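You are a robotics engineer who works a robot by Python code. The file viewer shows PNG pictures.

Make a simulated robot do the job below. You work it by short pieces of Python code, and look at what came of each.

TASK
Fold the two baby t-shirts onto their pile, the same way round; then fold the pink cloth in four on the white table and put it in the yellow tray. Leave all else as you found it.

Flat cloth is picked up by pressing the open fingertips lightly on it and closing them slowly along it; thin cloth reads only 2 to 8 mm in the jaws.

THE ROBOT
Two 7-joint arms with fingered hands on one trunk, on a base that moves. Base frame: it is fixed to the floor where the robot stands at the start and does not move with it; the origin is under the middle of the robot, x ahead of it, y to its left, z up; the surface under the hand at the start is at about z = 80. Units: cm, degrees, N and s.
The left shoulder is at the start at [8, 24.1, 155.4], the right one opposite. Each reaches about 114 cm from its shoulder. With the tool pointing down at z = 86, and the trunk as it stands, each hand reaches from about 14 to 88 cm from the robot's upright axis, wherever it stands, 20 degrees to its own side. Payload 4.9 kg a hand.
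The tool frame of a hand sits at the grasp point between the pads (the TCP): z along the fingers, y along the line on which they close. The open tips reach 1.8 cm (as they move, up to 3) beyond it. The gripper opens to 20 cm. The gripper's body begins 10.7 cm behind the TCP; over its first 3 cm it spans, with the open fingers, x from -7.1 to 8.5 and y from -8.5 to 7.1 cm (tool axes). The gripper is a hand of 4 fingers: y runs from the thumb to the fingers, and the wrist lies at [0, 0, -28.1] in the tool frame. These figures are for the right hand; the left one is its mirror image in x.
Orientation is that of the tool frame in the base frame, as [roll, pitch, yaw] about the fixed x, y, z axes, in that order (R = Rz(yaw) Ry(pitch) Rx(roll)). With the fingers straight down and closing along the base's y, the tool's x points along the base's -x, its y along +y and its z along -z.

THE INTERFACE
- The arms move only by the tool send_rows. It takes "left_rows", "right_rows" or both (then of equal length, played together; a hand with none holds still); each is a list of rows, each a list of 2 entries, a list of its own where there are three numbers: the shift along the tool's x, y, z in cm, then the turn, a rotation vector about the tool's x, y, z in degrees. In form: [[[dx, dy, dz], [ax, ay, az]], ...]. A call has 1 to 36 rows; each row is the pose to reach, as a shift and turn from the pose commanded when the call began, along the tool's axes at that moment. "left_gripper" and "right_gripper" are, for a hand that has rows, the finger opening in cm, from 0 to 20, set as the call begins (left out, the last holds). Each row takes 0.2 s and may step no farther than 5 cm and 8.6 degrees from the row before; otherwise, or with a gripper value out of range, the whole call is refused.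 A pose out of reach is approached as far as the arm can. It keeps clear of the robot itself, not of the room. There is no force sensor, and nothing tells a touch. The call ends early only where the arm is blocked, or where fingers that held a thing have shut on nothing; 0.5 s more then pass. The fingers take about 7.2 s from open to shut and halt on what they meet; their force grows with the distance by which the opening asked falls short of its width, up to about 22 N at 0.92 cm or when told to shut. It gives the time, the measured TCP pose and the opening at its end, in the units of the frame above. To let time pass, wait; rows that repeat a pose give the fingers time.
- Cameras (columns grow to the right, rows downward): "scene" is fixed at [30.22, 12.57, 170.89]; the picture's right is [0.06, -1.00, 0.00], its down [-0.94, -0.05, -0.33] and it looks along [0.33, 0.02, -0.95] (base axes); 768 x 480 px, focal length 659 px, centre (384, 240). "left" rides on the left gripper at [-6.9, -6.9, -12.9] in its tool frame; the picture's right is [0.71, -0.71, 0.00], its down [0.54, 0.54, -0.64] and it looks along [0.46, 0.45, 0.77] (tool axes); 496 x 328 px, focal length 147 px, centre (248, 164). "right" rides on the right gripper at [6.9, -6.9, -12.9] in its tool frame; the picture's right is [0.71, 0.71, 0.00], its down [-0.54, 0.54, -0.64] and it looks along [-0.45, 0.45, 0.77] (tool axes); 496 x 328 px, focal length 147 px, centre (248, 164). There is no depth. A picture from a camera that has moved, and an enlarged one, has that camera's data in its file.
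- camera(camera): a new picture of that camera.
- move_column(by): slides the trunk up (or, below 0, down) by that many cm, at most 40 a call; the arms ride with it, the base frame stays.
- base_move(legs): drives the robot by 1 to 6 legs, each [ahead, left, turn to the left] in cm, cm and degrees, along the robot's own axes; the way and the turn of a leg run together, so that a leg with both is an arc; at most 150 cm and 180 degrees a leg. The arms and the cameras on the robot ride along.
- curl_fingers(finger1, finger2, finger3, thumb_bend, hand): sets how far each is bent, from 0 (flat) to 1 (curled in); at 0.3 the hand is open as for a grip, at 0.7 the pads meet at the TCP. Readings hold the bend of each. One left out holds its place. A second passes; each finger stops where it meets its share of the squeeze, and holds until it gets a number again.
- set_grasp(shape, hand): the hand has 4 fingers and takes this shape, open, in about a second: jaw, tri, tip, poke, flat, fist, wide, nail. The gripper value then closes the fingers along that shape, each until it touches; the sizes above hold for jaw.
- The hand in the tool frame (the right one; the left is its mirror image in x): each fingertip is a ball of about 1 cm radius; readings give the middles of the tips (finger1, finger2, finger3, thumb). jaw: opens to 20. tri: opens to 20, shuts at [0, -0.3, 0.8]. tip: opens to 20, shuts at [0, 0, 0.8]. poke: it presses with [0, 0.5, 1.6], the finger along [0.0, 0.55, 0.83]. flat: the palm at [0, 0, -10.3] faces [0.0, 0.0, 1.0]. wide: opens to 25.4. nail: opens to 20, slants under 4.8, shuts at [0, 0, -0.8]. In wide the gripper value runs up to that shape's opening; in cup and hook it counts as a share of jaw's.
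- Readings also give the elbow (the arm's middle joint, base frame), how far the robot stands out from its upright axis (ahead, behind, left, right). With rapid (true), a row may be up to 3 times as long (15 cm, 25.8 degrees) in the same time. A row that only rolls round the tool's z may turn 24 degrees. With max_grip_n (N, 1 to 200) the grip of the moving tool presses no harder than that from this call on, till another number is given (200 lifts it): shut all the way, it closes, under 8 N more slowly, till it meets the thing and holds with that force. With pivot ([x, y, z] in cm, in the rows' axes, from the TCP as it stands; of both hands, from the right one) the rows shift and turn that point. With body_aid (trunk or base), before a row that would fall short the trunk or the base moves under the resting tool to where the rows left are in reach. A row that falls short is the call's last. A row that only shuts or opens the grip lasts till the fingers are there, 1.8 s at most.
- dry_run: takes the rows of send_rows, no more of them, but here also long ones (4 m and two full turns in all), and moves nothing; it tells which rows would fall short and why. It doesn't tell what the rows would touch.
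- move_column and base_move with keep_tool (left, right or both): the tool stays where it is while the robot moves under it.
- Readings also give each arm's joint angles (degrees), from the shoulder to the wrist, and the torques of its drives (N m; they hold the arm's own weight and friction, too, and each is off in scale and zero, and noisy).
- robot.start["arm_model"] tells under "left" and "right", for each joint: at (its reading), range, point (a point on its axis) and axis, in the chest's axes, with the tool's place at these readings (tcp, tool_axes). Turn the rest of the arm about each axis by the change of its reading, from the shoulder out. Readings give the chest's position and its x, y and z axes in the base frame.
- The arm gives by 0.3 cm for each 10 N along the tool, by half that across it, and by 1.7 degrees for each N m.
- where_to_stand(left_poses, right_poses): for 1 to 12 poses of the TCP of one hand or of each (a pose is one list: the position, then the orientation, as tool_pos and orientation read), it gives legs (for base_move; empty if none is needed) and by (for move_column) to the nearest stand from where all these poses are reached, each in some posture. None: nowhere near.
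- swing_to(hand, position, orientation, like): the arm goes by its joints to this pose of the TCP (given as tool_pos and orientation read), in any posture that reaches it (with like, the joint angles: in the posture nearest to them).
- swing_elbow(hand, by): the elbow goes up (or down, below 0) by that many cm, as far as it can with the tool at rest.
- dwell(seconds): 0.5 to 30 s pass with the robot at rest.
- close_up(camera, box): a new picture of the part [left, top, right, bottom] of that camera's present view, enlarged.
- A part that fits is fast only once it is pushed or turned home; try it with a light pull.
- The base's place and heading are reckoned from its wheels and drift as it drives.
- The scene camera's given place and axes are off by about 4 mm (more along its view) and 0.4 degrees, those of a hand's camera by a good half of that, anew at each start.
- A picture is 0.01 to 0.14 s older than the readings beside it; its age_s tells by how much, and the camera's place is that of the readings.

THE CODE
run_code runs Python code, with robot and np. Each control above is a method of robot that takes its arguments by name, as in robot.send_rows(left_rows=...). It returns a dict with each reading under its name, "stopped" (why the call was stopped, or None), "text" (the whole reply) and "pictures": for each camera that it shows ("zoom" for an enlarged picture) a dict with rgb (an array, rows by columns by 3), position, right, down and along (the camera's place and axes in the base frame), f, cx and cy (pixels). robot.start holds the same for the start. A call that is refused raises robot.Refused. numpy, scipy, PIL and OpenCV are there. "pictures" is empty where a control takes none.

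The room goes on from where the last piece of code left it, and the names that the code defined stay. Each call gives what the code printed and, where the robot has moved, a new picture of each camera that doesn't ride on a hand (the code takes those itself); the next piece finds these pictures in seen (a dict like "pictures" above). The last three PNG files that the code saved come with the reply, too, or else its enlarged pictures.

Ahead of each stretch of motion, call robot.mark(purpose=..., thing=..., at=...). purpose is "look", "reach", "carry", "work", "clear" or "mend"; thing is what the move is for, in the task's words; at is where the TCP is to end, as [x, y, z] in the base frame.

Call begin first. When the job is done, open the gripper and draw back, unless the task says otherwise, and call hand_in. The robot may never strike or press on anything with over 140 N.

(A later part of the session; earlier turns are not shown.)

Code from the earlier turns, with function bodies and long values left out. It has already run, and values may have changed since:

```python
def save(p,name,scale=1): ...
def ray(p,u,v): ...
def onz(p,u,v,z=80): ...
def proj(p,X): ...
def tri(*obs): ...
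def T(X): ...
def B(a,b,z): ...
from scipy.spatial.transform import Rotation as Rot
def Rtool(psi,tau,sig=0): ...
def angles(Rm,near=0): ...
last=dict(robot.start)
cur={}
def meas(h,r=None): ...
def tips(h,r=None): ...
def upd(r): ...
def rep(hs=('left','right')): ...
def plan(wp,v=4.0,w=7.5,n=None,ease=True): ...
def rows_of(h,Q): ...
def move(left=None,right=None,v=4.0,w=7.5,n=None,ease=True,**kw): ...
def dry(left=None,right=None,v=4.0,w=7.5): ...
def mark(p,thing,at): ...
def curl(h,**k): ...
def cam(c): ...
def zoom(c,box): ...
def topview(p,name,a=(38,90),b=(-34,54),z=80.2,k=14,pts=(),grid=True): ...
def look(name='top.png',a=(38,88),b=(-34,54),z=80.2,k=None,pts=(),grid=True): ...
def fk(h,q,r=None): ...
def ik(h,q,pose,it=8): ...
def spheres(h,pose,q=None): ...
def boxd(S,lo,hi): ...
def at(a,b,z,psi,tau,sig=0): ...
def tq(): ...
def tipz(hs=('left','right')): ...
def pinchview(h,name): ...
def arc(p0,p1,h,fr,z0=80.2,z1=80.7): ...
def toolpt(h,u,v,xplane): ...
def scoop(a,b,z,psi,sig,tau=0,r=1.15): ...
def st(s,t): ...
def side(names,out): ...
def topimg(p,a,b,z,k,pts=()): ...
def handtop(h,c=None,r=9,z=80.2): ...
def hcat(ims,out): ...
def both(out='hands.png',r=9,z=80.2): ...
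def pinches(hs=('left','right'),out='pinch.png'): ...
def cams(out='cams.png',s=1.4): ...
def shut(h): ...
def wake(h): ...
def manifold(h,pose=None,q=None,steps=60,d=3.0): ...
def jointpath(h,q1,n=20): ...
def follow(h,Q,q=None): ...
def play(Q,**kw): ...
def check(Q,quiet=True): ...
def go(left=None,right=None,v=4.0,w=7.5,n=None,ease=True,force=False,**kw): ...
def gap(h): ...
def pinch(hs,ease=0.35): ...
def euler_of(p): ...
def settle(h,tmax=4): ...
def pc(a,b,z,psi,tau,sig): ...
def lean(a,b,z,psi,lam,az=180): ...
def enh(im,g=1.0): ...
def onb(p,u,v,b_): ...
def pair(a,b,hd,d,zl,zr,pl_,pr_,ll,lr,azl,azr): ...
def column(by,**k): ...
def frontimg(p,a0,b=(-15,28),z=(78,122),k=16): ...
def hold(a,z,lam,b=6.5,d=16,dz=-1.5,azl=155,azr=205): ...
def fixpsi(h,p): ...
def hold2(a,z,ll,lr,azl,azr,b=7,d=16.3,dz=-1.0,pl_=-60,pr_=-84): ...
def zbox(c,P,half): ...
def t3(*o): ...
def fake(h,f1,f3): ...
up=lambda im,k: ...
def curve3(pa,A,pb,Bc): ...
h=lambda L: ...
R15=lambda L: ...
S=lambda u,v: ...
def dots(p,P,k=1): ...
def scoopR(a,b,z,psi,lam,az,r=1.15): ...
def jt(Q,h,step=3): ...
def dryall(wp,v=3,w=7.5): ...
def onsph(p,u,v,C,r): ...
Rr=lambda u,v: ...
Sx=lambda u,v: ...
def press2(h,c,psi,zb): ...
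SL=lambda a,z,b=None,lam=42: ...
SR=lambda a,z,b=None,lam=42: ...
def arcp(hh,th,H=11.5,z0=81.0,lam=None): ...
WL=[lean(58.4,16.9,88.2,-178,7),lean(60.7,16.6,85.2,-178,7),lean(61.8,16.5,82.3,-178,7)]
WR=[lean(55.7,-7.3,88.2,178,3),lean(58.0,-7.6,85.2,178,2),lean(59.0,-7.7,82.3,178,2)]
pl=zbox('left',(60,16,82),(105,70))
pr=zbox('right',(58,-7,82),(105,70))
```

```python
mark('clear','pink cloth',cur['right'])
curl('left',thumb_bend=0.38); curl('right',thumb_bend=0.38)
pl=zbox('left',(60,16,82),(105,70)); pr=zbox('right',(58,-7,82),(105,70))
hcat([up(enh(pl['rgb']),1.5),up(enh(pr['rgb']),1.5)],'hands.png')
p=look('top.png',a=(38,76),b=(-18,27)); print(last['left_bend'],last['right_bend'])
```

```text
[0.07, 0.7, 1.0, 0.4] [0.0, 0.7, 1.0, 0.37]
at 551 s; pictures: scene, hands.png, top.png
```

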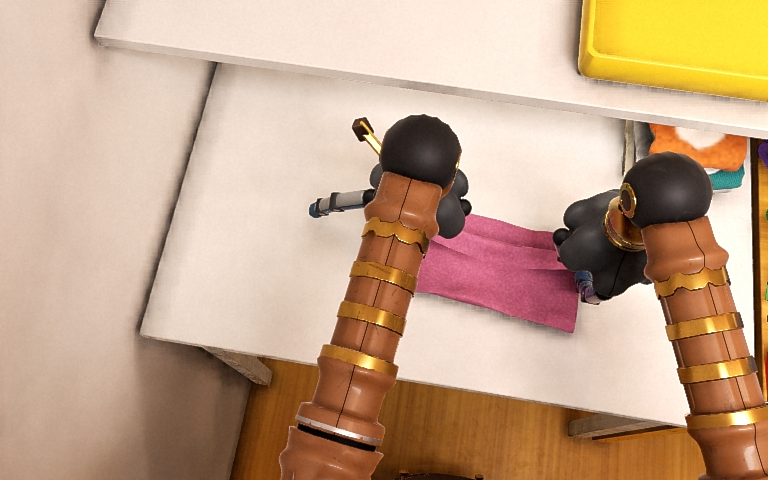

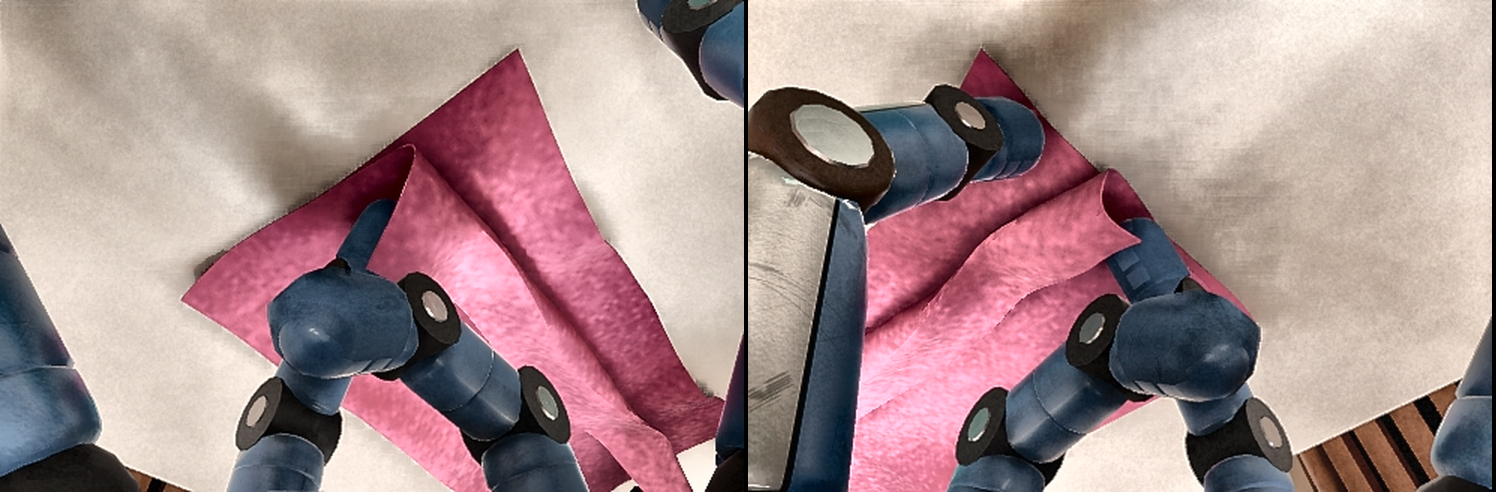

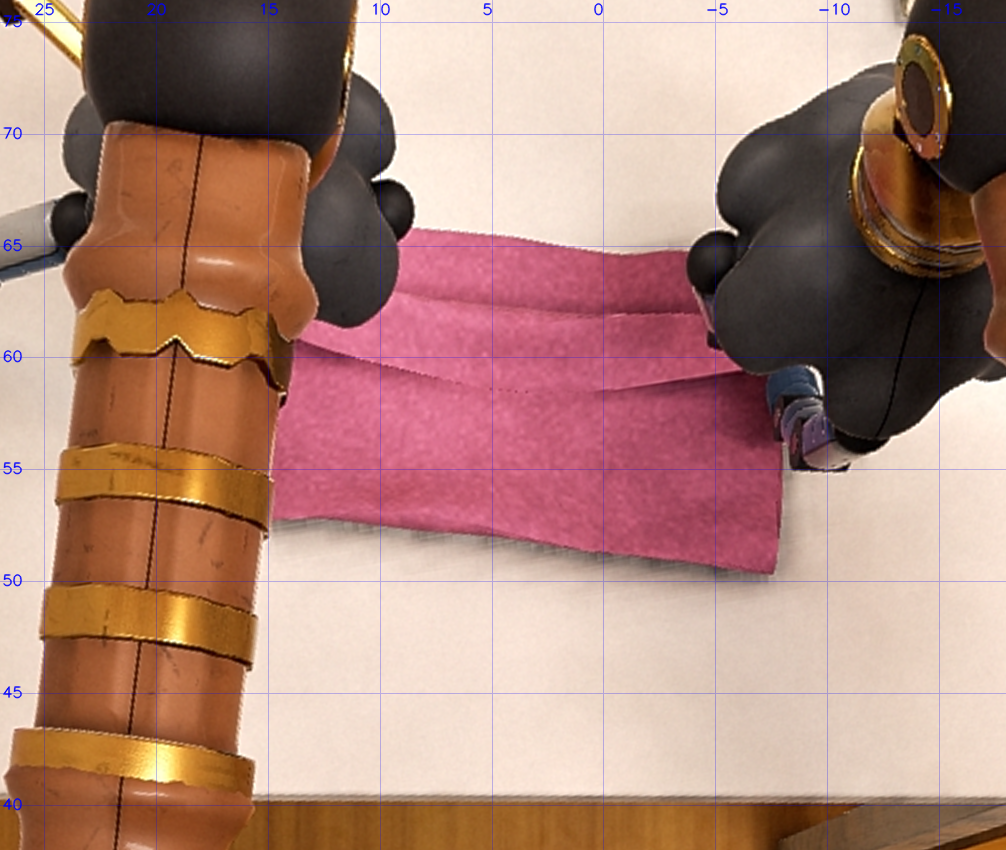

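```python
WL=[scoopR(63.0,16.3,82.7,-178,13,180),scoopR(65.8,16.1,82.6,-178,20,180)]
WR=[scoopR(60.4,-7.6,82.8,178,7,180),scoopR(63.3,-7.8,82.6,178,14,180)]
mark('work','pink cloth',WR[-1])
go(left=WL,right=WR,v=1.2,w=4)
pl=zbox('left',(63,16,82),(105,70)); pr=zbox('right',(61,-7,82),(105,70))
hcat([up(enh(pl['rgb']),1.5),up(enh(pr['rgb']),1.5)],'hands.png')
p=look('top.png',a=(38,76),b=(-18,27)); print(last['left_bend'],last['right_bend'])
```

```text
7 rows OK {'l shelf': (2.9, 0), 'l lim': (1.3, 0), 'r shelf': (3.0, 1)} 
[0.07, 0.7, 1.0, 0.4] [0.0, 0.7, 1.0, 0.4]
at 553 s; pictures: scene, hands.png, top.png
```

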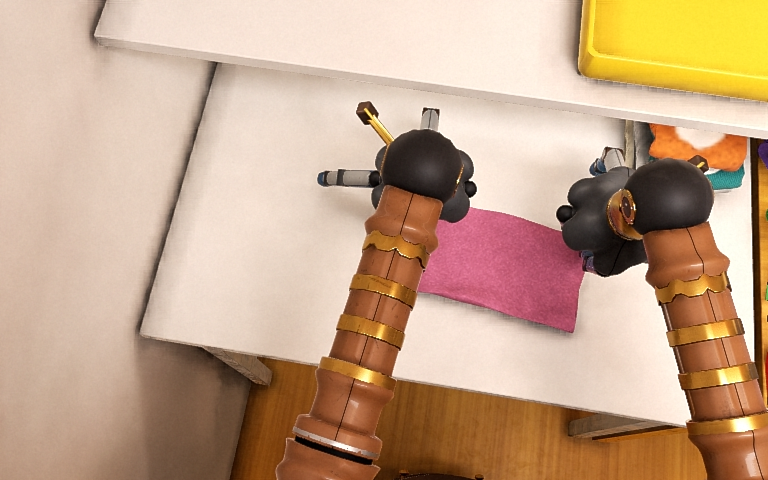

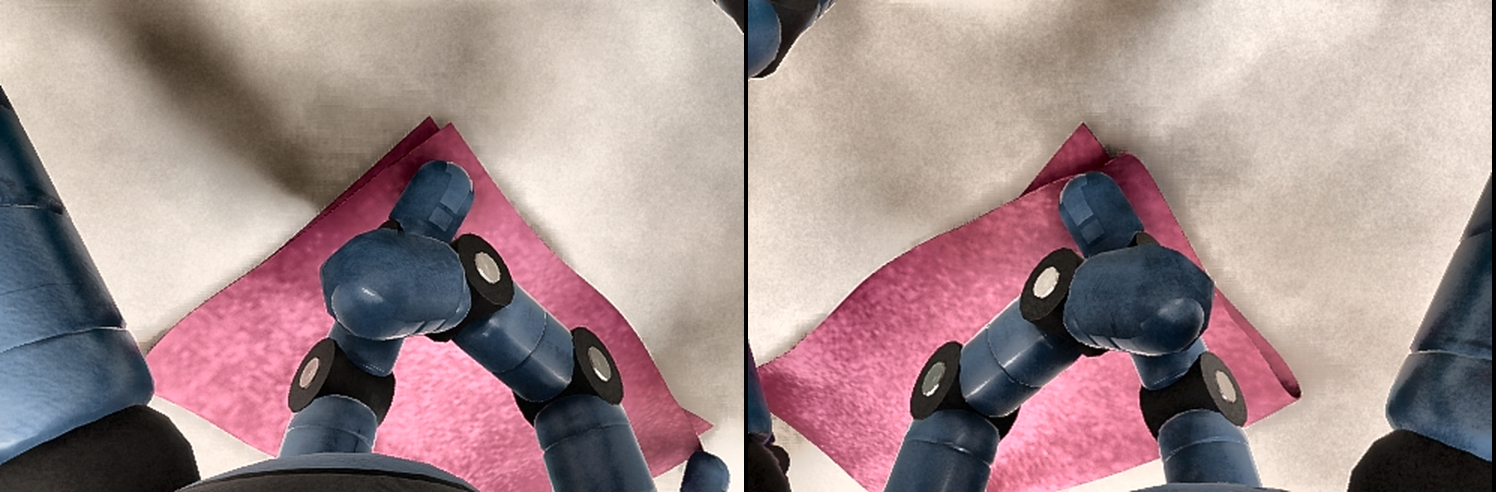

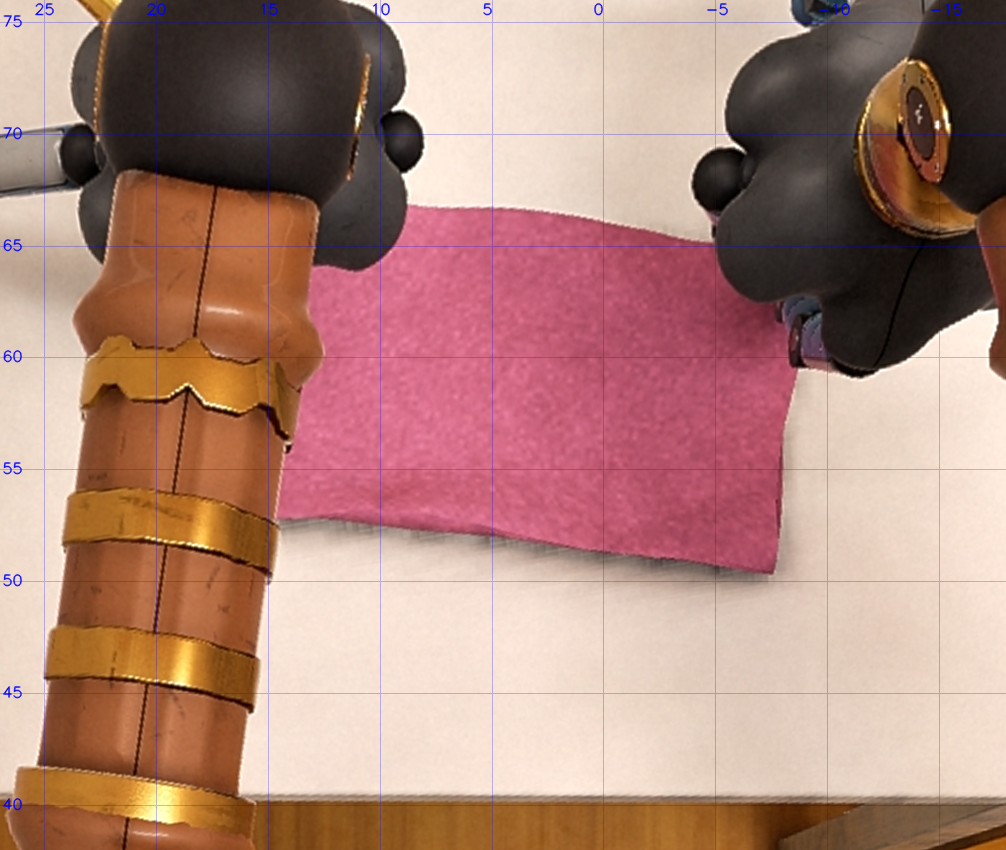

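```python
z2=zbox('right',(64,-8,81),(42,28)); z4=zbox('left',(64,-8,81),(42,28))
hcat([up(enh(z2['rgb']),1.5),up(enh(z4['rgb']),1.5)],'hands.png')
```

```text
at 553 s; pictures: hands.png
```

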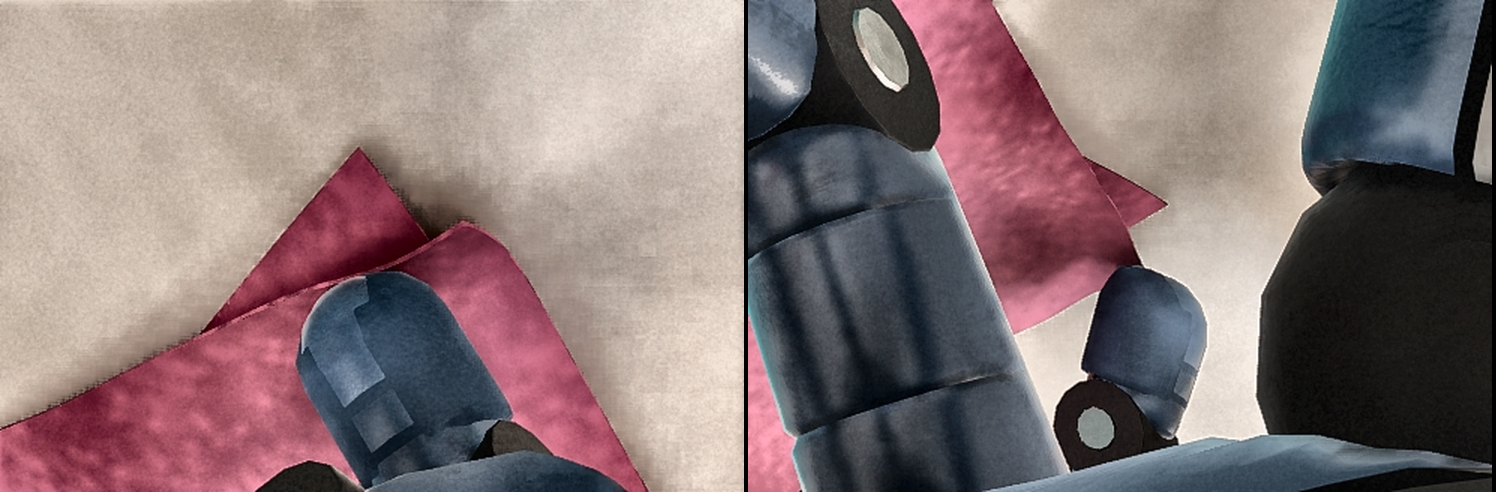

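```python
cs=np.array([58.0,4.9])
WL=[scoopR(64.5,15.5,85,-172,17,180), lean(59.5,9,86.5,-140,7), press2('left',cs,-100,83.0), press2('left',cs,-96,81.6)]
WR=[scoopR(62,-8.5,85.5,178,14,180), scoopR(54,-14,88,178,20,180), scoopR(44,-18,88,179,28,180), scoopR(39,-18,86.5,180,33,180)]
Q=dry(left=WL,right=WR,v=3.5); check(Q,False)
```

```text
15 rows: every row is in reach
left fingertips at the last pose, as now bent (base frame): [[43.8, -2.3, 84.3], [57.2, -6.1, 82.5], [54.9, -4.6, 89.0], [59.3, 3.8, 82.5]]
right fingertips at the last pose, as now bent (base frame): [[34.8, -37.0, 89.5], [37.1, -21.9, 86.6], [34.1, -24.2, 92.6], [45.5, -22.7, 92.0]]
15 rows OK {'l shelf': (3.5, 14), 'l wall': (20.8, 0), 'l table': (3.3, 14), 'l ik': (-0.0, 14), 'l lim': (4.1, 0), 'r shelf': (4.0, 0), 'r wall': (23.1, 0), 'r table': (5.5, 0), 'r ik': (-0.0, 14), 'r lim': (4.5, 10), 'arms': (8.9, 0)} {'left': [-43.0, 16.0, 16.0, 78.0, -5.0, -93.0, -75.0], 'right': [-2.0, -41.0, -5.0, 126.0, -11.0, -53.0, -166.0]}
at 553 s; pictures: scene
```

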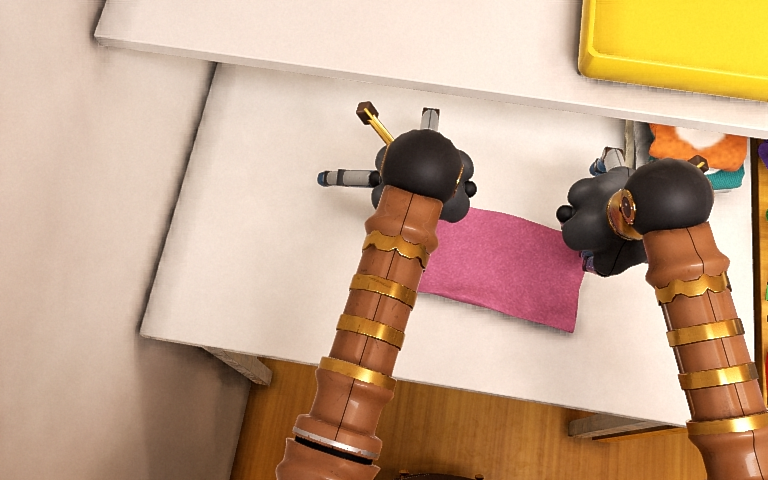

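```python
WR=[scoopR(62,-8.5,85.5,177,14,180), scoopR(54,-13,88,174,20,180), scoopR(44,-17,88,172,28,180), scoopR(39,-17,86.5,172,33,180)]
mark('reach','pink cloth',WL[-1])
go(left=WL,right=WR,v=3.5)
rep()
pl=cam('left'); pr=cam('right')
hcat([up(enh(pl['rgb']),1.5),up(enh(pr['rgb']),1.5)],'hands.png')
p=look('top.png',a=(38,76),b=(-18,27),pts=tips('left')[[1,3]])
hcat([topimg(pl,(44,74),(-14,24),80.4,20,tips('left')[[1,3]])],'l.png')
```

```text
15 rows OK {'l shelf': (3.5, 14), 'l lim': (4.1, 0)} 
left pose [ 57.68   0.63  83.32 -96.     0.3    0.1 ] err [ 0.08 -0.18 -0.12] w 15.24 bend [0.07, 0.7, 1.0, 0.4]
   wrist [ 57.82   0.57 111.42] elbow [ 19.26  16.23 113.6 ] q [-41.5, 15.9, 14.4, 77.4, -4.0, -93.0, -74.4]
right pose [ 39.51 -17.25  87.75 170.54   5.11  32.6 ] err [-0.01 -0.09 -0.04] w 16.54 bend [0.0, 0.7, 1.0, 0.4]
   wrist [ 24.22 -17.24 111.33] elbow [-14.79 -29.55 118.9 ] q [-9.0, -40.7, -3.3, 126.0, -13.8, -54.1, -150.4]
t 556.2 stopped None
at 556 s; pictures: scene, hands.png, top.png, l.png
```

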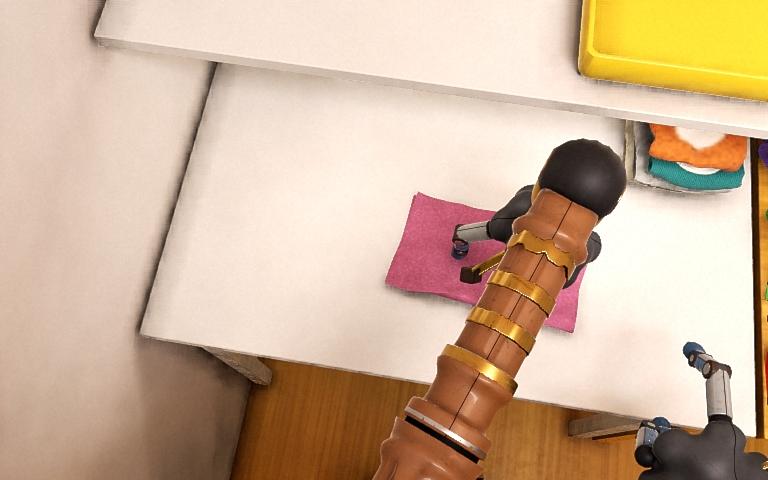

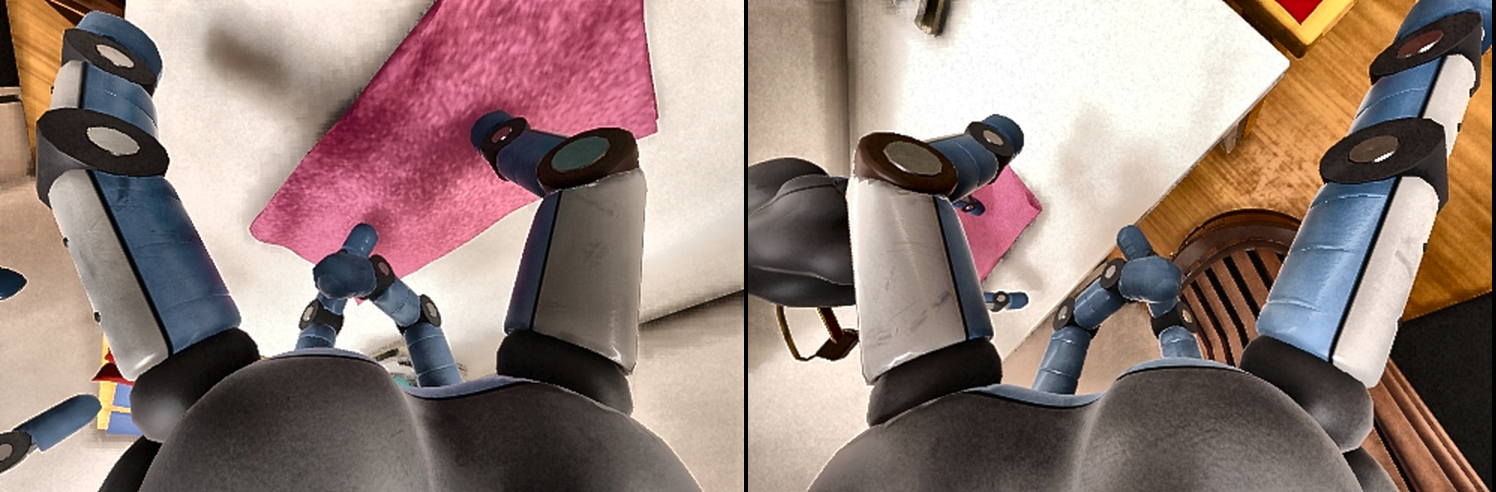

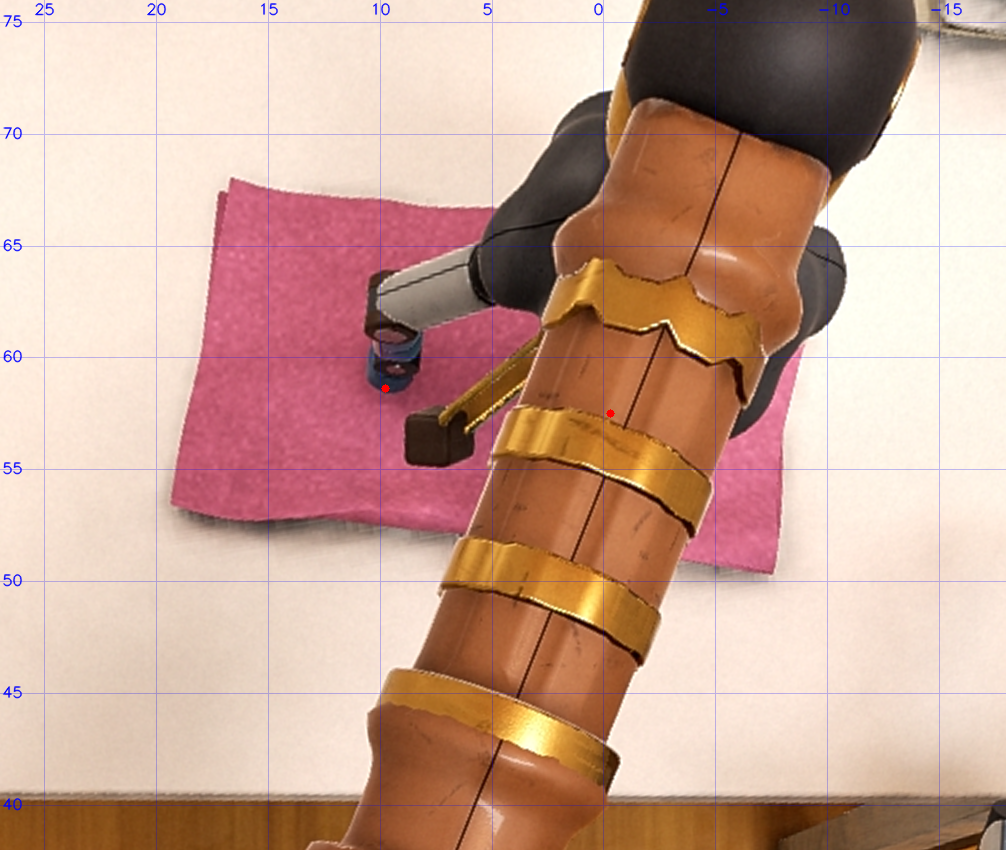

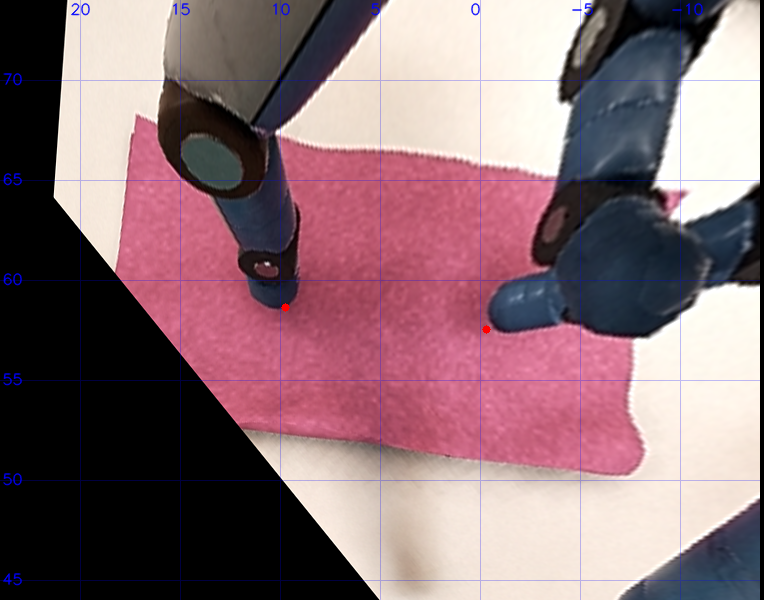

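```python
c1=np.array([51.0,4.3])
Wp=press2('left',cs,-96,80.05)
mark('work','pink cloth',press2('left',c1,-180.5,80.05))
go(left=[Wp],v=1.0); tipz(['left'])
W=[press2('left',cs+(c1-cs)*u**1.3,-96-84.5*u,80.05) for u in (0.25,0.5,0.75,1.0)]
Q=dry(left=W,v=1.6,w=4.5); check(Q,False)
```

```text
4 rows OK {'l shelf': (3.5, 0), 'l table': (1.8, 3)} 
   left tip bottoms [80.16 80.05] dz 0.03 dang [-0.1  0.2 -0.2] gap 8.07 [0.07, 0.7, 1.0, 0.4]
21 rows: every row is in reach
left fingertips at the last pose, as now bent (base frame): [[48.6, 13.3, 82.7], [46.2, -0.4, 80.9], [47.3, 2.1, 87.4], [56.2, -1.5, 80.9]]
21 rows OK {'l shelf': (3.8, 0), 'l wall': (22.8, 20), 'l table': (1.7, 1), 'l ik': (-0.0, 20), 'l lim': (17.8, 20), 'arms': (12.4, 5)} {'left': [-39.0, 0.0, 7.0, 94.0, -0.0, -94.0, -154.0]}
at 558 s; pictures: scene
```

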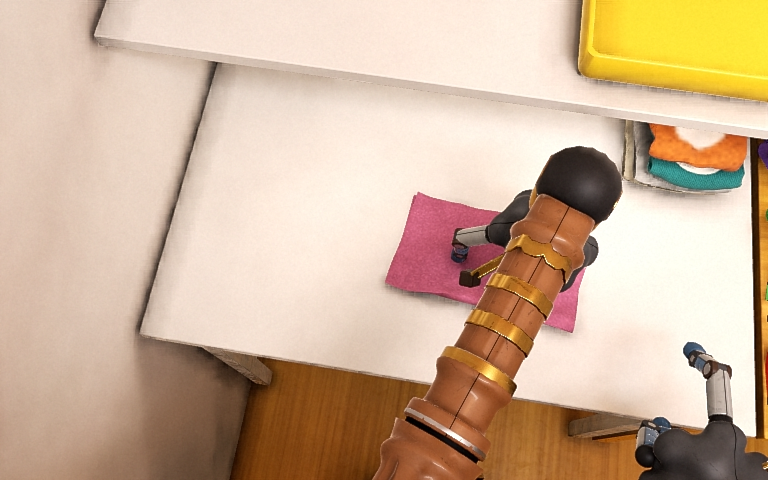

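```python
W=[press2('left',cs+(c1-cs)*u**1.3,-96-84.5*u,79.98) for u in (0.1,0.25,0.5,0.75,1.0)]
go(left=W,v=1.6,w=4.5); tipz(['left'])
p=look('top.png',a=(34,72),b=(-18,27),pts=tips('left')[[1,3]])
pl=cam('left'); pr=zbox('right',(42,3,80),(80,53)); hcat([up(enh(pl['rgb']),1.5),up(enh(pr['rgb']),1.5)],'hands.png')
```

```text
21 rows OK {'l shelf': (3.8, 0), 'l table': (1.6, 2)} 
   left tip bottoms [80.06 79.99] dz -0.01 dang [ 0.  -0.   0.2] gap 7.87 [0.07, 0.72, 1.0, 0.39]
at 562 s; pictures: scene, top.png, hands.png
```

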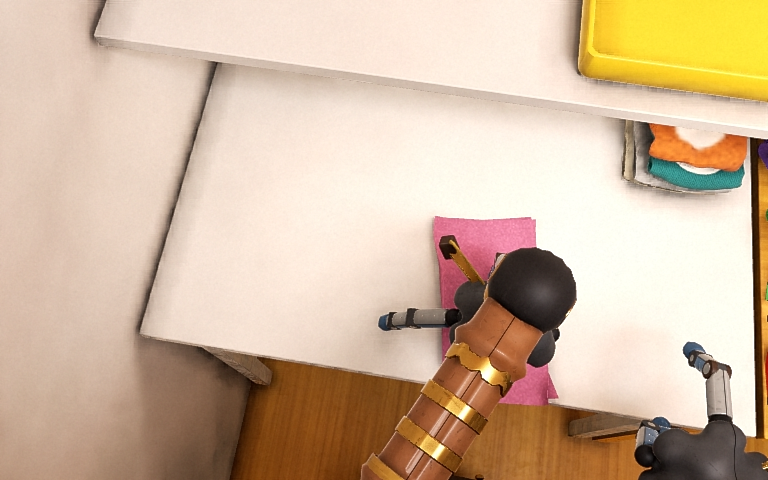

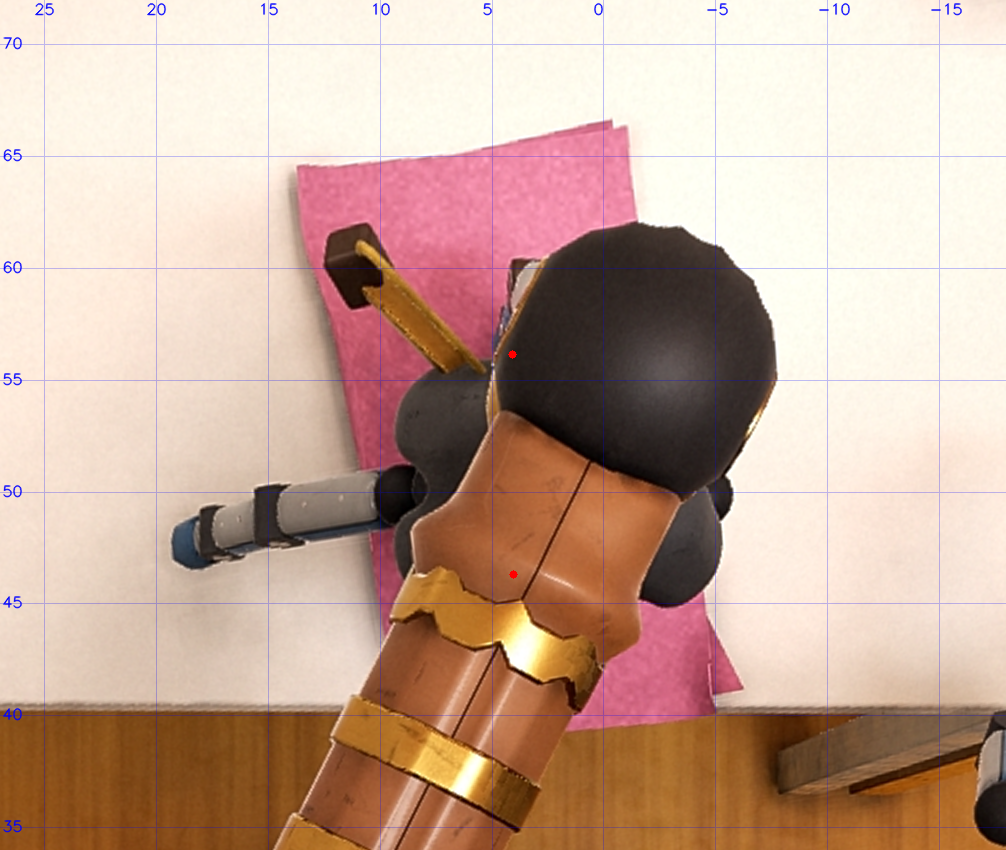

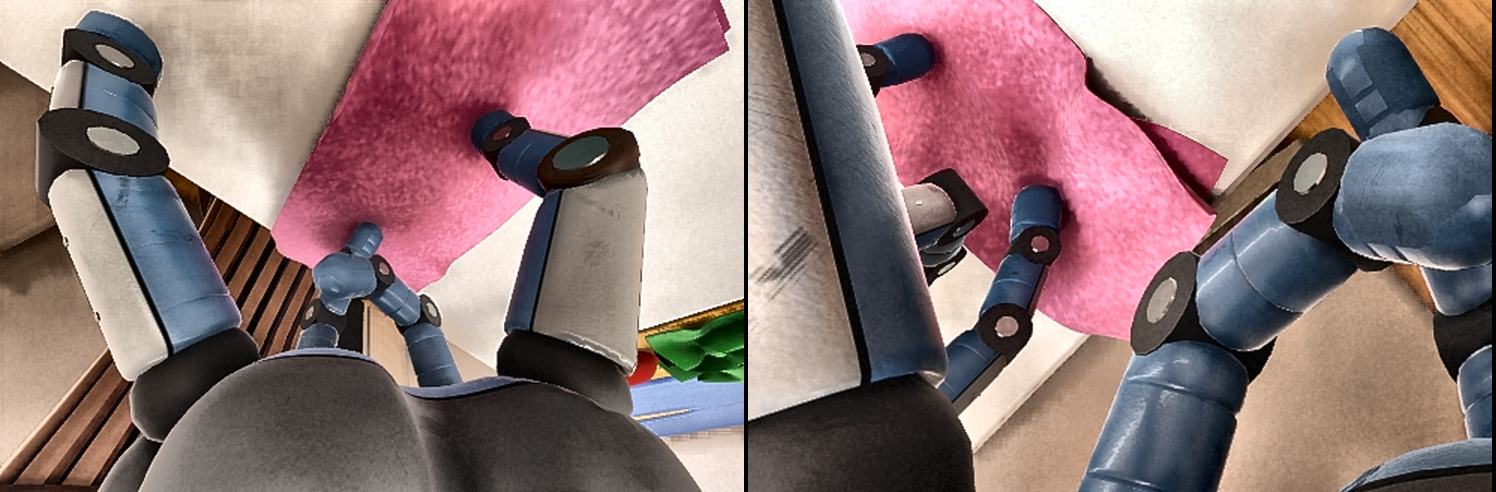

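```python
Wn=press2('left',(49.2,4.3),-190.5,79.96)
mark('work','pink cloth',Wn)
go(left=[Wn],v=1.2,w=3.5); tipz(['left'])
p=look('top.png',a=(34,72),b=(-18,27),pts=tips('left')[[1,3]])
pl=zbox('left',(42,6,80),(90,60)); pr=zbox('right',(42,3,80),(80,53)); hcat([up(enh(pl['rgb']),1.5),up(enh(pr['rgb']),1.5)],'hands.png')
hcat([topimg(cam('left'),(34,68),(-10,20),80.3,22)],'l.png')
```

```text
5 rows OK {'l table': (1.5, 3)} 
   left tip bottoms [80.23 80.  ] dz 0.06 dang [-0.2  0.  -0.2] gap 7.68 [0.07, 0.72, 1.0, 0.39]
at 564 s; pictures: scene, top.png, hands.png, l.png
```

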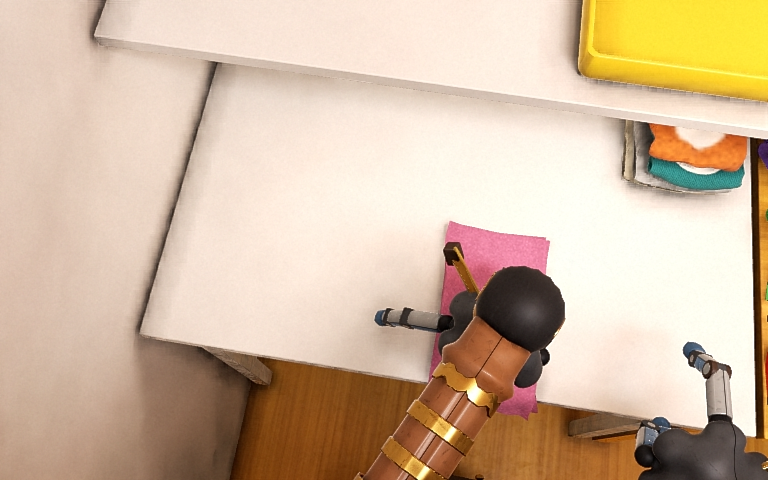

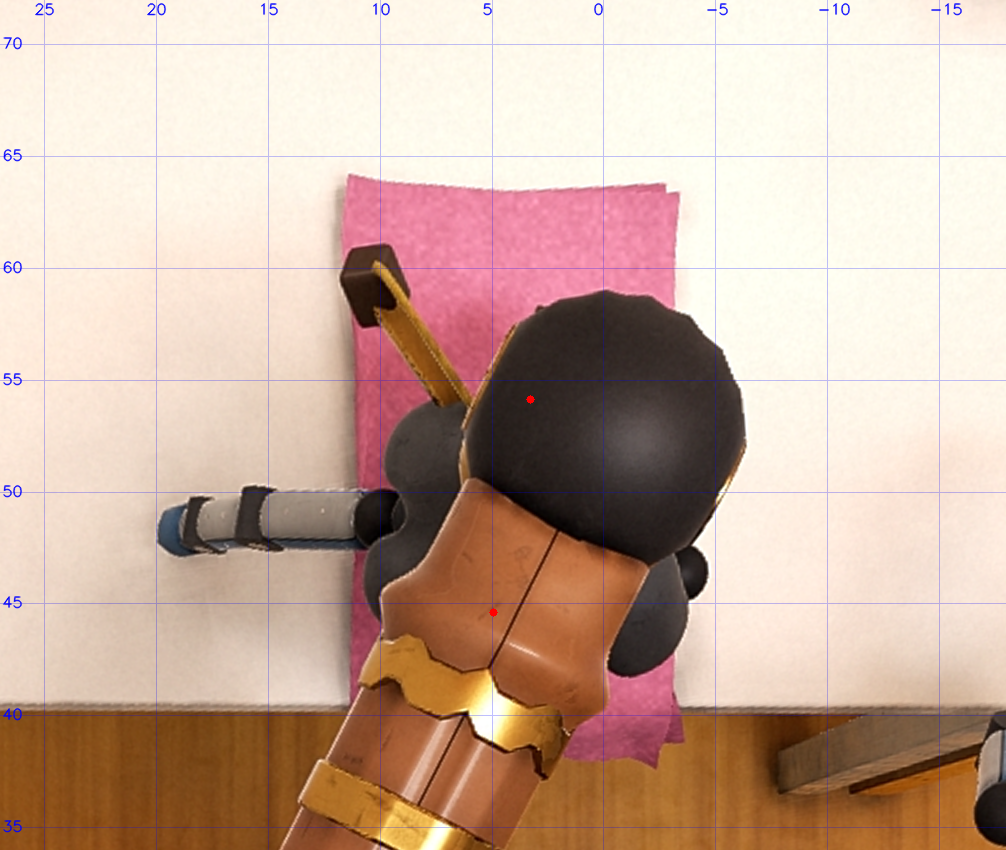

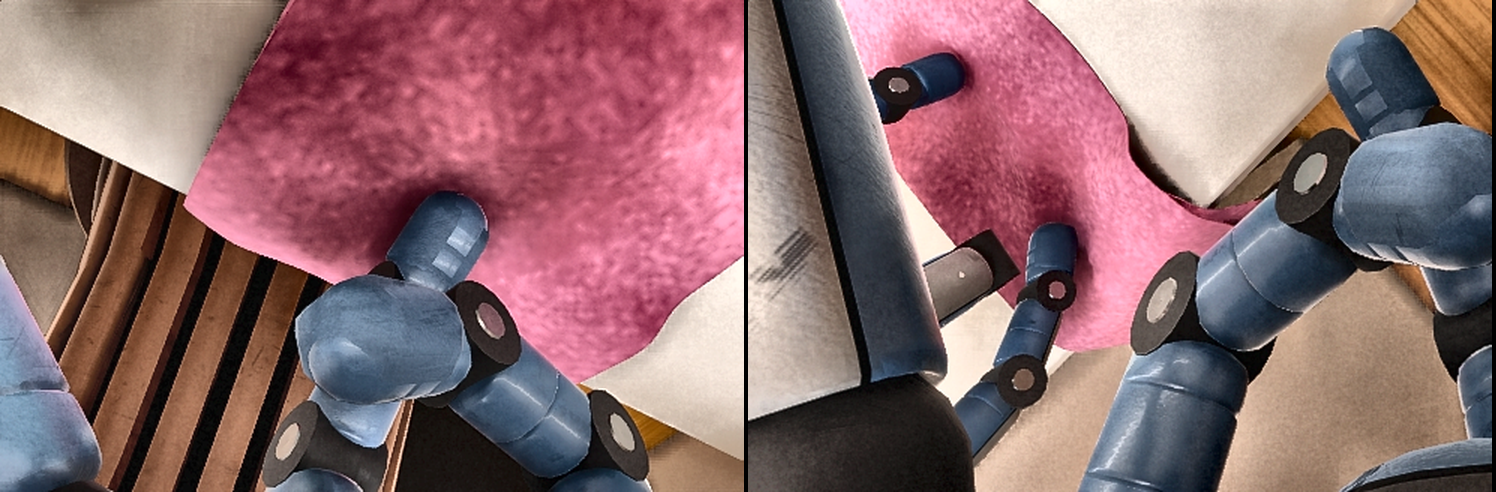

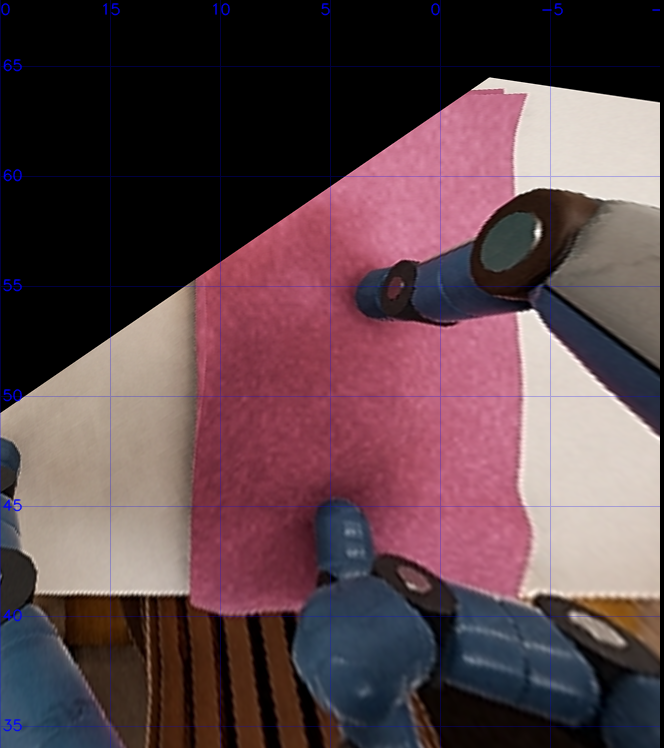

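```python
def fl(hh,fw,sd):
    "lam, az from forward lean (toward me) and outward lean"
    s=1 if hh=='left' else -1
    v=np.array([-np.tan(np.radians(fw)),s*np.tan(np.radians(sd))/np.cos(np.radians(fw))])
    return np.degrees(np.arctan(np.linalg.norm(v))),np.degrees(np.arctan2(v[1],v[0]))%360
def pose2(hh,a,b,z,fw,sd,ball=True,dpsi=0):
    "tool y stays in the a-z plane; wrist leans fw toward me, sd outward"
    s=1 if hh=='left' else -1; psi=(-180 if hh=='left' else 180)
    R0=Rtool(psi,0,0); Rf=Rot.from_rotvec([0,-np.radians(fw),0]).as_matrix()@R0
    ax=Rf[:,1]; best=None
    for sg in(1,-1):
        Rm=Rot.from_rotvec(ax*sg*np.radians(sd)).as_matrix()@Rf
        if -Rm[1,2]*s>=0: best=Rm
    Rm=Rot.from_rotvec([0,0,np.radians(dpsi)]).as_matrix()@best
    return np.r_[np.array([a,b,z])-Rm@np.array([0,1.15 if ball else 0,0.8]),angles(Rm,psi+dpsi)]
print(pose2('left',39,9.9,77,42,12),pose2('right',39,-1.9,77,42,12),scoopR(39,-1.9,77,180,42,180))
bL,bR=9.8,-1.9
WL=[cur['left']+[-0.3,0.2,2.5,0,0,0], pose2('left',38.5,8,85.5,22,6,dpsi=-4), pose2('left',34.3,bL,80.5,38,11), pose2('left',35.3,bL,76.8,42,12)]
WR=[pose2('right',38,-16,86,34,1,dpsi=-7), pose2('right',36,-12,84,37,5,dpsi=-4), pose2('right',34.3,-5.0,80,40,10), pose2('right',35.3,bR,76.8,42,12)]
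Q=dry(left=WL,right=WR,v=3.0); check(Q,False); jt(Q,'left'); jt(Q,'right')
FL=[pose2('left',39.1,bL,77,42,12),pose2('left',39.1,bL,80.2,42,12),pose2('left',45,bL,88,28,12,False),pose2('left',52,bL,90.5,14,12,False),pose2('left',58,bL,82.5,2,12,False),pose2('left',62,bL,82.8,12,12)]
FR=[pose2('right',39.1,bR,77,42,12),pose2('right',39.1,bR,80.2,42,12),pose2('right',45,bR,88,28,12,False),pose2('right',52,bR,90.5,14,12,False),pose2('right',58,bR,82.5,2,12,False),pose2('right',62,bR,82.8,12,12)]
Q,_=dryall({'left':WL+FL,'right':WR+FR},v=3); check(Q,False)
```

```text
[  39.33   10.07   78.35 -180.    -12.     42.  ] [ 39.33  -2.07  78.35 180.    12.    42.  ] [ 39.32  -1.9   78.36 180.     0.    42.  ]
11 rows: every row is in reach
left fingertips at the last pose, as now bent (base frame): [[39.2, 19.8, 76.6], [36.4, 6.0, 77.4], [33.5, 10.3, 81.8], [43.8, 5.3, 83.5]]
right fingertips at the last pose, as now bent (base frame): [[34.4, -21.1, 77.3], [34.9, -5.5, 76.9], [31.4, -9.0, 81.9], [42.4, -6.2, 83.6]]
11 rows OK {'l shelf': (16.7, 1), 'l wall': (11.0, 7), 'l table': (2.4, 0), 'l ik': (-0.0, 10), 'l lim': (8.2, 0), 'r shelf': (25.3, 0), 'r wall': (48.9, 0), 'r table': (3.0, 10), 'r ik': (-0.0, 10), 'r lim': (21.7, 0), 'arms': (2.3, 10)} {'left': [-32.0, -35.0, -3.0, 105.0, -20.0, -28.0, -142.0], 'right': [-6.0, -38.0, -17.0, 104.0, -31.0, -26.0, -141.0]}
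0 [45.  5. 83.] [-37, -3, 5, 98, 0, -94, -164] 0.0
3 [41.  7. 86.] [-37, -16, 3, 114, -1, -85, -159] 0.0
6 [36.  9. 85.] [-36, -34, -1, 118, -10, -52, -149] 0.0
9 [35. 10. 79.] [-32, -36, -4, 107, -19, -30, -143] 0.0
10 [36. 10. 78.] [-32, -35, -3, 105, -20, -28, -142] 0.0
0 [ 39. -17.  88.] [-8, -40, -5, 125, -17, -54, -149] 0.0
3 [ 37. -14.  86.] [-8, -43, -9, 122, -23, -47, -146] 0.0
6 [35. -8. 83.] [-10, -43, -12, 117, -25, -37, -145] 0.0
9 [35. -3. 79.] [-7, -39, -17, 106, -30, -28, -141] 0.0
10 [36. -2. 78.] [-6, -38, -17, 104, -31, -26, -141] 0.0
24 every row is in reach
24 rows BAD {'l shelf': (3.3, 21), 'l wall': (10.7, 12), 'l table': (-1.0, 10), 'l ik': (-0.2, 20), 'l lim': (0.0, 20), 'r shelf': (3.3, 21), 'r wall': (24.0, 23), 'r table': (-0.8, 10), 'r ik': (-0.0, 23), 'r lim': (8.6, 23), 'arms': (2.3, 9)} {'left': [-16.0, 9.0, 1.0, 85.0, 10.0, -80.0, -172.0], 'right': [-9.0, 5.0, -3.0, 90.0, 8.0, -80.0, -163.0]}
at 564 s; pictures: scene
```

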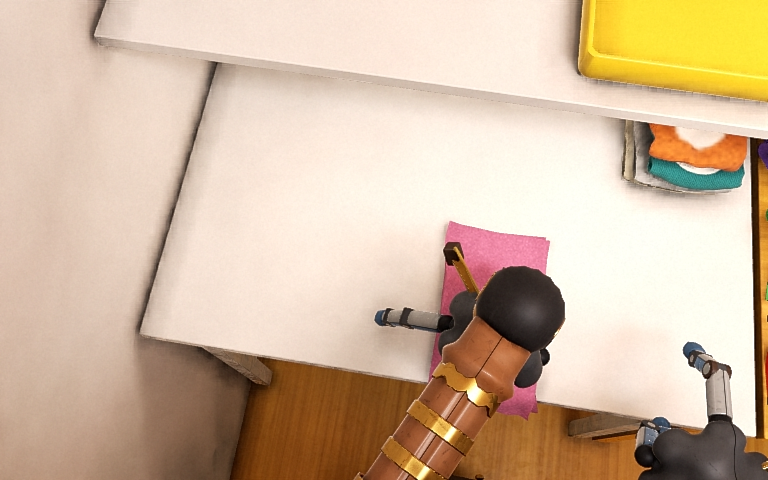

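```python
def pose2(hh,a,b,z,fw,sd,ball=True,dpsi=0):
    "wrist leans fw toward me, then the hand is rolled sd outward about the a axis"
    s=1 if hh=='left' else -1; psi=(-180 if hh=='left' else 180)
    Rm=Rot.from_rotvec([0,0,np.radians(dpsi)]).as_matrix()@Rot.from_rotvec([-s*np.radians(sd),0,0]).as_matrix()@Rot.from_rotvec([0,-np.radians(fw),0]).as_matrix()@Rtool(psi,0,0)
    return np.r_[np.array([a,b,z])-Rm@np.array([0,1.15 if ball else 0,0.8]),angles(Rm,psi+dpsi)]
WL=[cur['left']+[-0.3,0.2,2.5,0,0,0], pose2('left',38.5,8,85.5,22,7,dpsi=-4), pose2('left',34.3,bL,80.5,38,13), pose2('left',35.3,bL,76.8,42,15)]
WR=[pose2('right',38,-16,86,34,1,dpsi=-7), pose2('right',36,-12,84,37,6,dpsi=-4), pose2('right',34.3,-5.0,80,40,12), pose2('right',35.3,bR,76.8,42,15)]
Q=dry(left=WL,right=WR,v=3.0); check(Q,False)
def F2(hh,b): return [pose2(hh,39.0,b,77,42,15),pose2(hh,39.0,b,80.2,42,15),pose2(hh,39.9,b,84.2,38,14,False),pose2(hh,44,b,88.5,26,13,False),pose2(hh,52,b,90.5,10,11,False),pose2(hh,58,b,82.7,2,11,False),pose2(hh,62,b,82.8,12,11)]
Q,_=dryall({'left':WL+F2('left',bL),'right':WR+F2('right',bR)},v=3); check(Q,False); jt(Q,'left')
```

```text
11 rows: every row is in reach
left fingertips at the last pose, as now bent (base frame): [[37.2, 20.0, 75.1], [36.4, 6.1, 77.4], [33.1, 10.4, 81.4], [44.0, 7.0, 83.2]]
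right fingertips at the last pose, as now bent (base frame): [[32.2, -20.8, 75.7], [34.9, -5.5, 76.9], [31.0, -9.1, 81.5], [42.3, -8.0, 83.4]]
11 rows OK {'l shelf': (16.7, 1), 'l wall': (11.9, 6), 'l table': (2.5, 0), 'l ik': (-0.0, 10), 'l lim': (8.2, 0), 'r shelf': (25.3, 0), 'r wall': (48.9, 0), 'r table': (5.2, 10), 'r ik': (-0.0, 10), 'r lim': (21.7, 0), 'arms': (2.4, 10)} {'left': [-28.0, -36.0, -5.0, 105.0, -21.0, -27.0, -134.0], 'right': [-0.0, -40.0, -19.0, 104.0, -31.0, -24.0, -135.0]}
24 every row is in reach
24 rows OK {'l shelf': (3.4, 21), 'l wall': (11.7, 12), 'l table': (0.7, 21), 'l ik': (-0.1, 21), 'l lim': (0.0, 21), 'r shelf': (3.4, 21), 'r wall': (24.0, 23), 'r table': (1.5, 11), 'r ik': (-0.0, 23), 'r lim': (11.6, 21), 'arms': (1.8, 17)} {'left': [-32.0, 10.0, 19.0, 85.0, 6.0, -81.0, -172.0], 'right': [-6.0, 5.0, -7.0, 90.0, 7.0, -80.0, -160.0]}
0 [45.  5. 83.] [-37, -3, 5, 98, 0, -95, -164] 0.0
3 [41.  7. 86.] [-37, -17, 3, 115, -1, -83, -157] 0.0
6 [36. 10. 84.] [-34, -35, -3, 117, -12, -48, -142] 0.0
9 [37. 10. 78.] [-29, -34, -4, 104, -20, -28, -135] 0.0
12 [39. 10. 85.] [-36, -33, 0, 116, -11, -45, -141] 0.0
15 [46. 10. 90.] [-40, -17, 14, 118, 7, -79, -156] 0.0
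18 [54. 10. 89.] [-38, 2, 22, 101, 9, -95, -167] 0.0
21 [60. 10. 84.] [-31, 10, 18, 84, 7, -88, -172] 0.1
23 [63. 10. 84.] [-32, 10, 19, 85, 6, -81, -172] 0.0
at 564 s; pictures: scene
```

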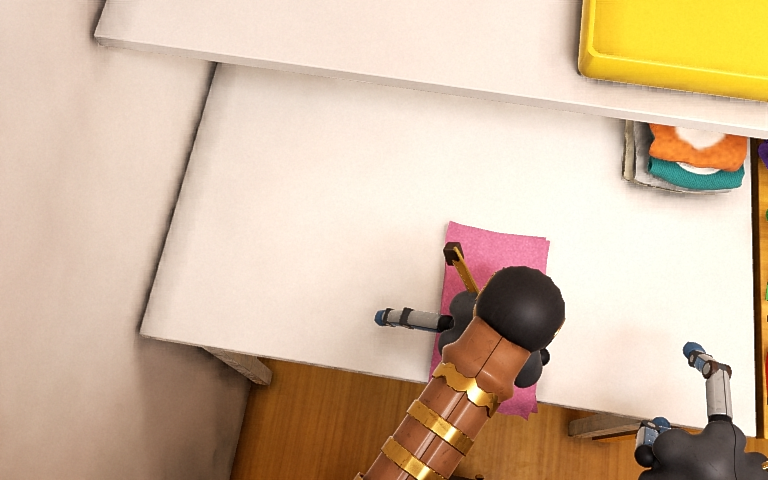

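```python
mark('reach','pink cloth',WR[-1])
go(left=WL,right=WR,v=3.0,w=6)
rep(); print(tips('left').round(1),tips('right').round(1))
p=look('top.png',a=(32,70),b=(-15,25),pts=[tips('left')[1],tips('right')[1]])
pl=zbox('left',(39,9,79),(75,50)); pr=zbox('right',(39,-1,79),(75,50))
hcat([dots(pl,[(40.3,11.3,80.1)],1.5),dots(pr,[(40.3,-3.3,80.1)],1.5)],'hands.png')
```

```text
12 rows OK {'l table': (2.5, 0), 'arms': (2.4, 11)} 
left pose [  35.67   10.01   78.03 -166.87  -20.11   40.31] err [ 0.05 -0.15 -0.09] w 15.25 bend [0.07, 0.7, 1.0, 0.39]
   wrist [16.85 15.54 98.15] elbow [-15.22  34.04 116.7 ] q [-30.7, -35.7, -4.6, 104.7, -23.5, -27.1, -129.8]
right pose [ 35.55  -2.24  78.13 167.17  19.42  40.24] err [-0.07  0.01  0.01] w 16.54 bend [0.0, 0.7, 1.0, 0.4]
   wrist [16.78 -7.55 98.36] elbow [-14.54 -26.1  118.2 ] q [-4.0, -38.9, -18.4, 104.0, -34.4, -25.4, -128.8]
t 567.1 stopped None
[[35.  23.6 75.1]
 [35.5  9.7 76.8]
 [31.8 13.6 81.4]
 [43.1 11.4 83.3]] [[ 34.2 -17.4  75.8]
 [ 35.2  -1.9  76.9]
 [ 31.7  -5.8  81.6]
 [ 42.9  -3.7  83.4]]
at 567 s; pictures: scene, top.png, hands.png
```

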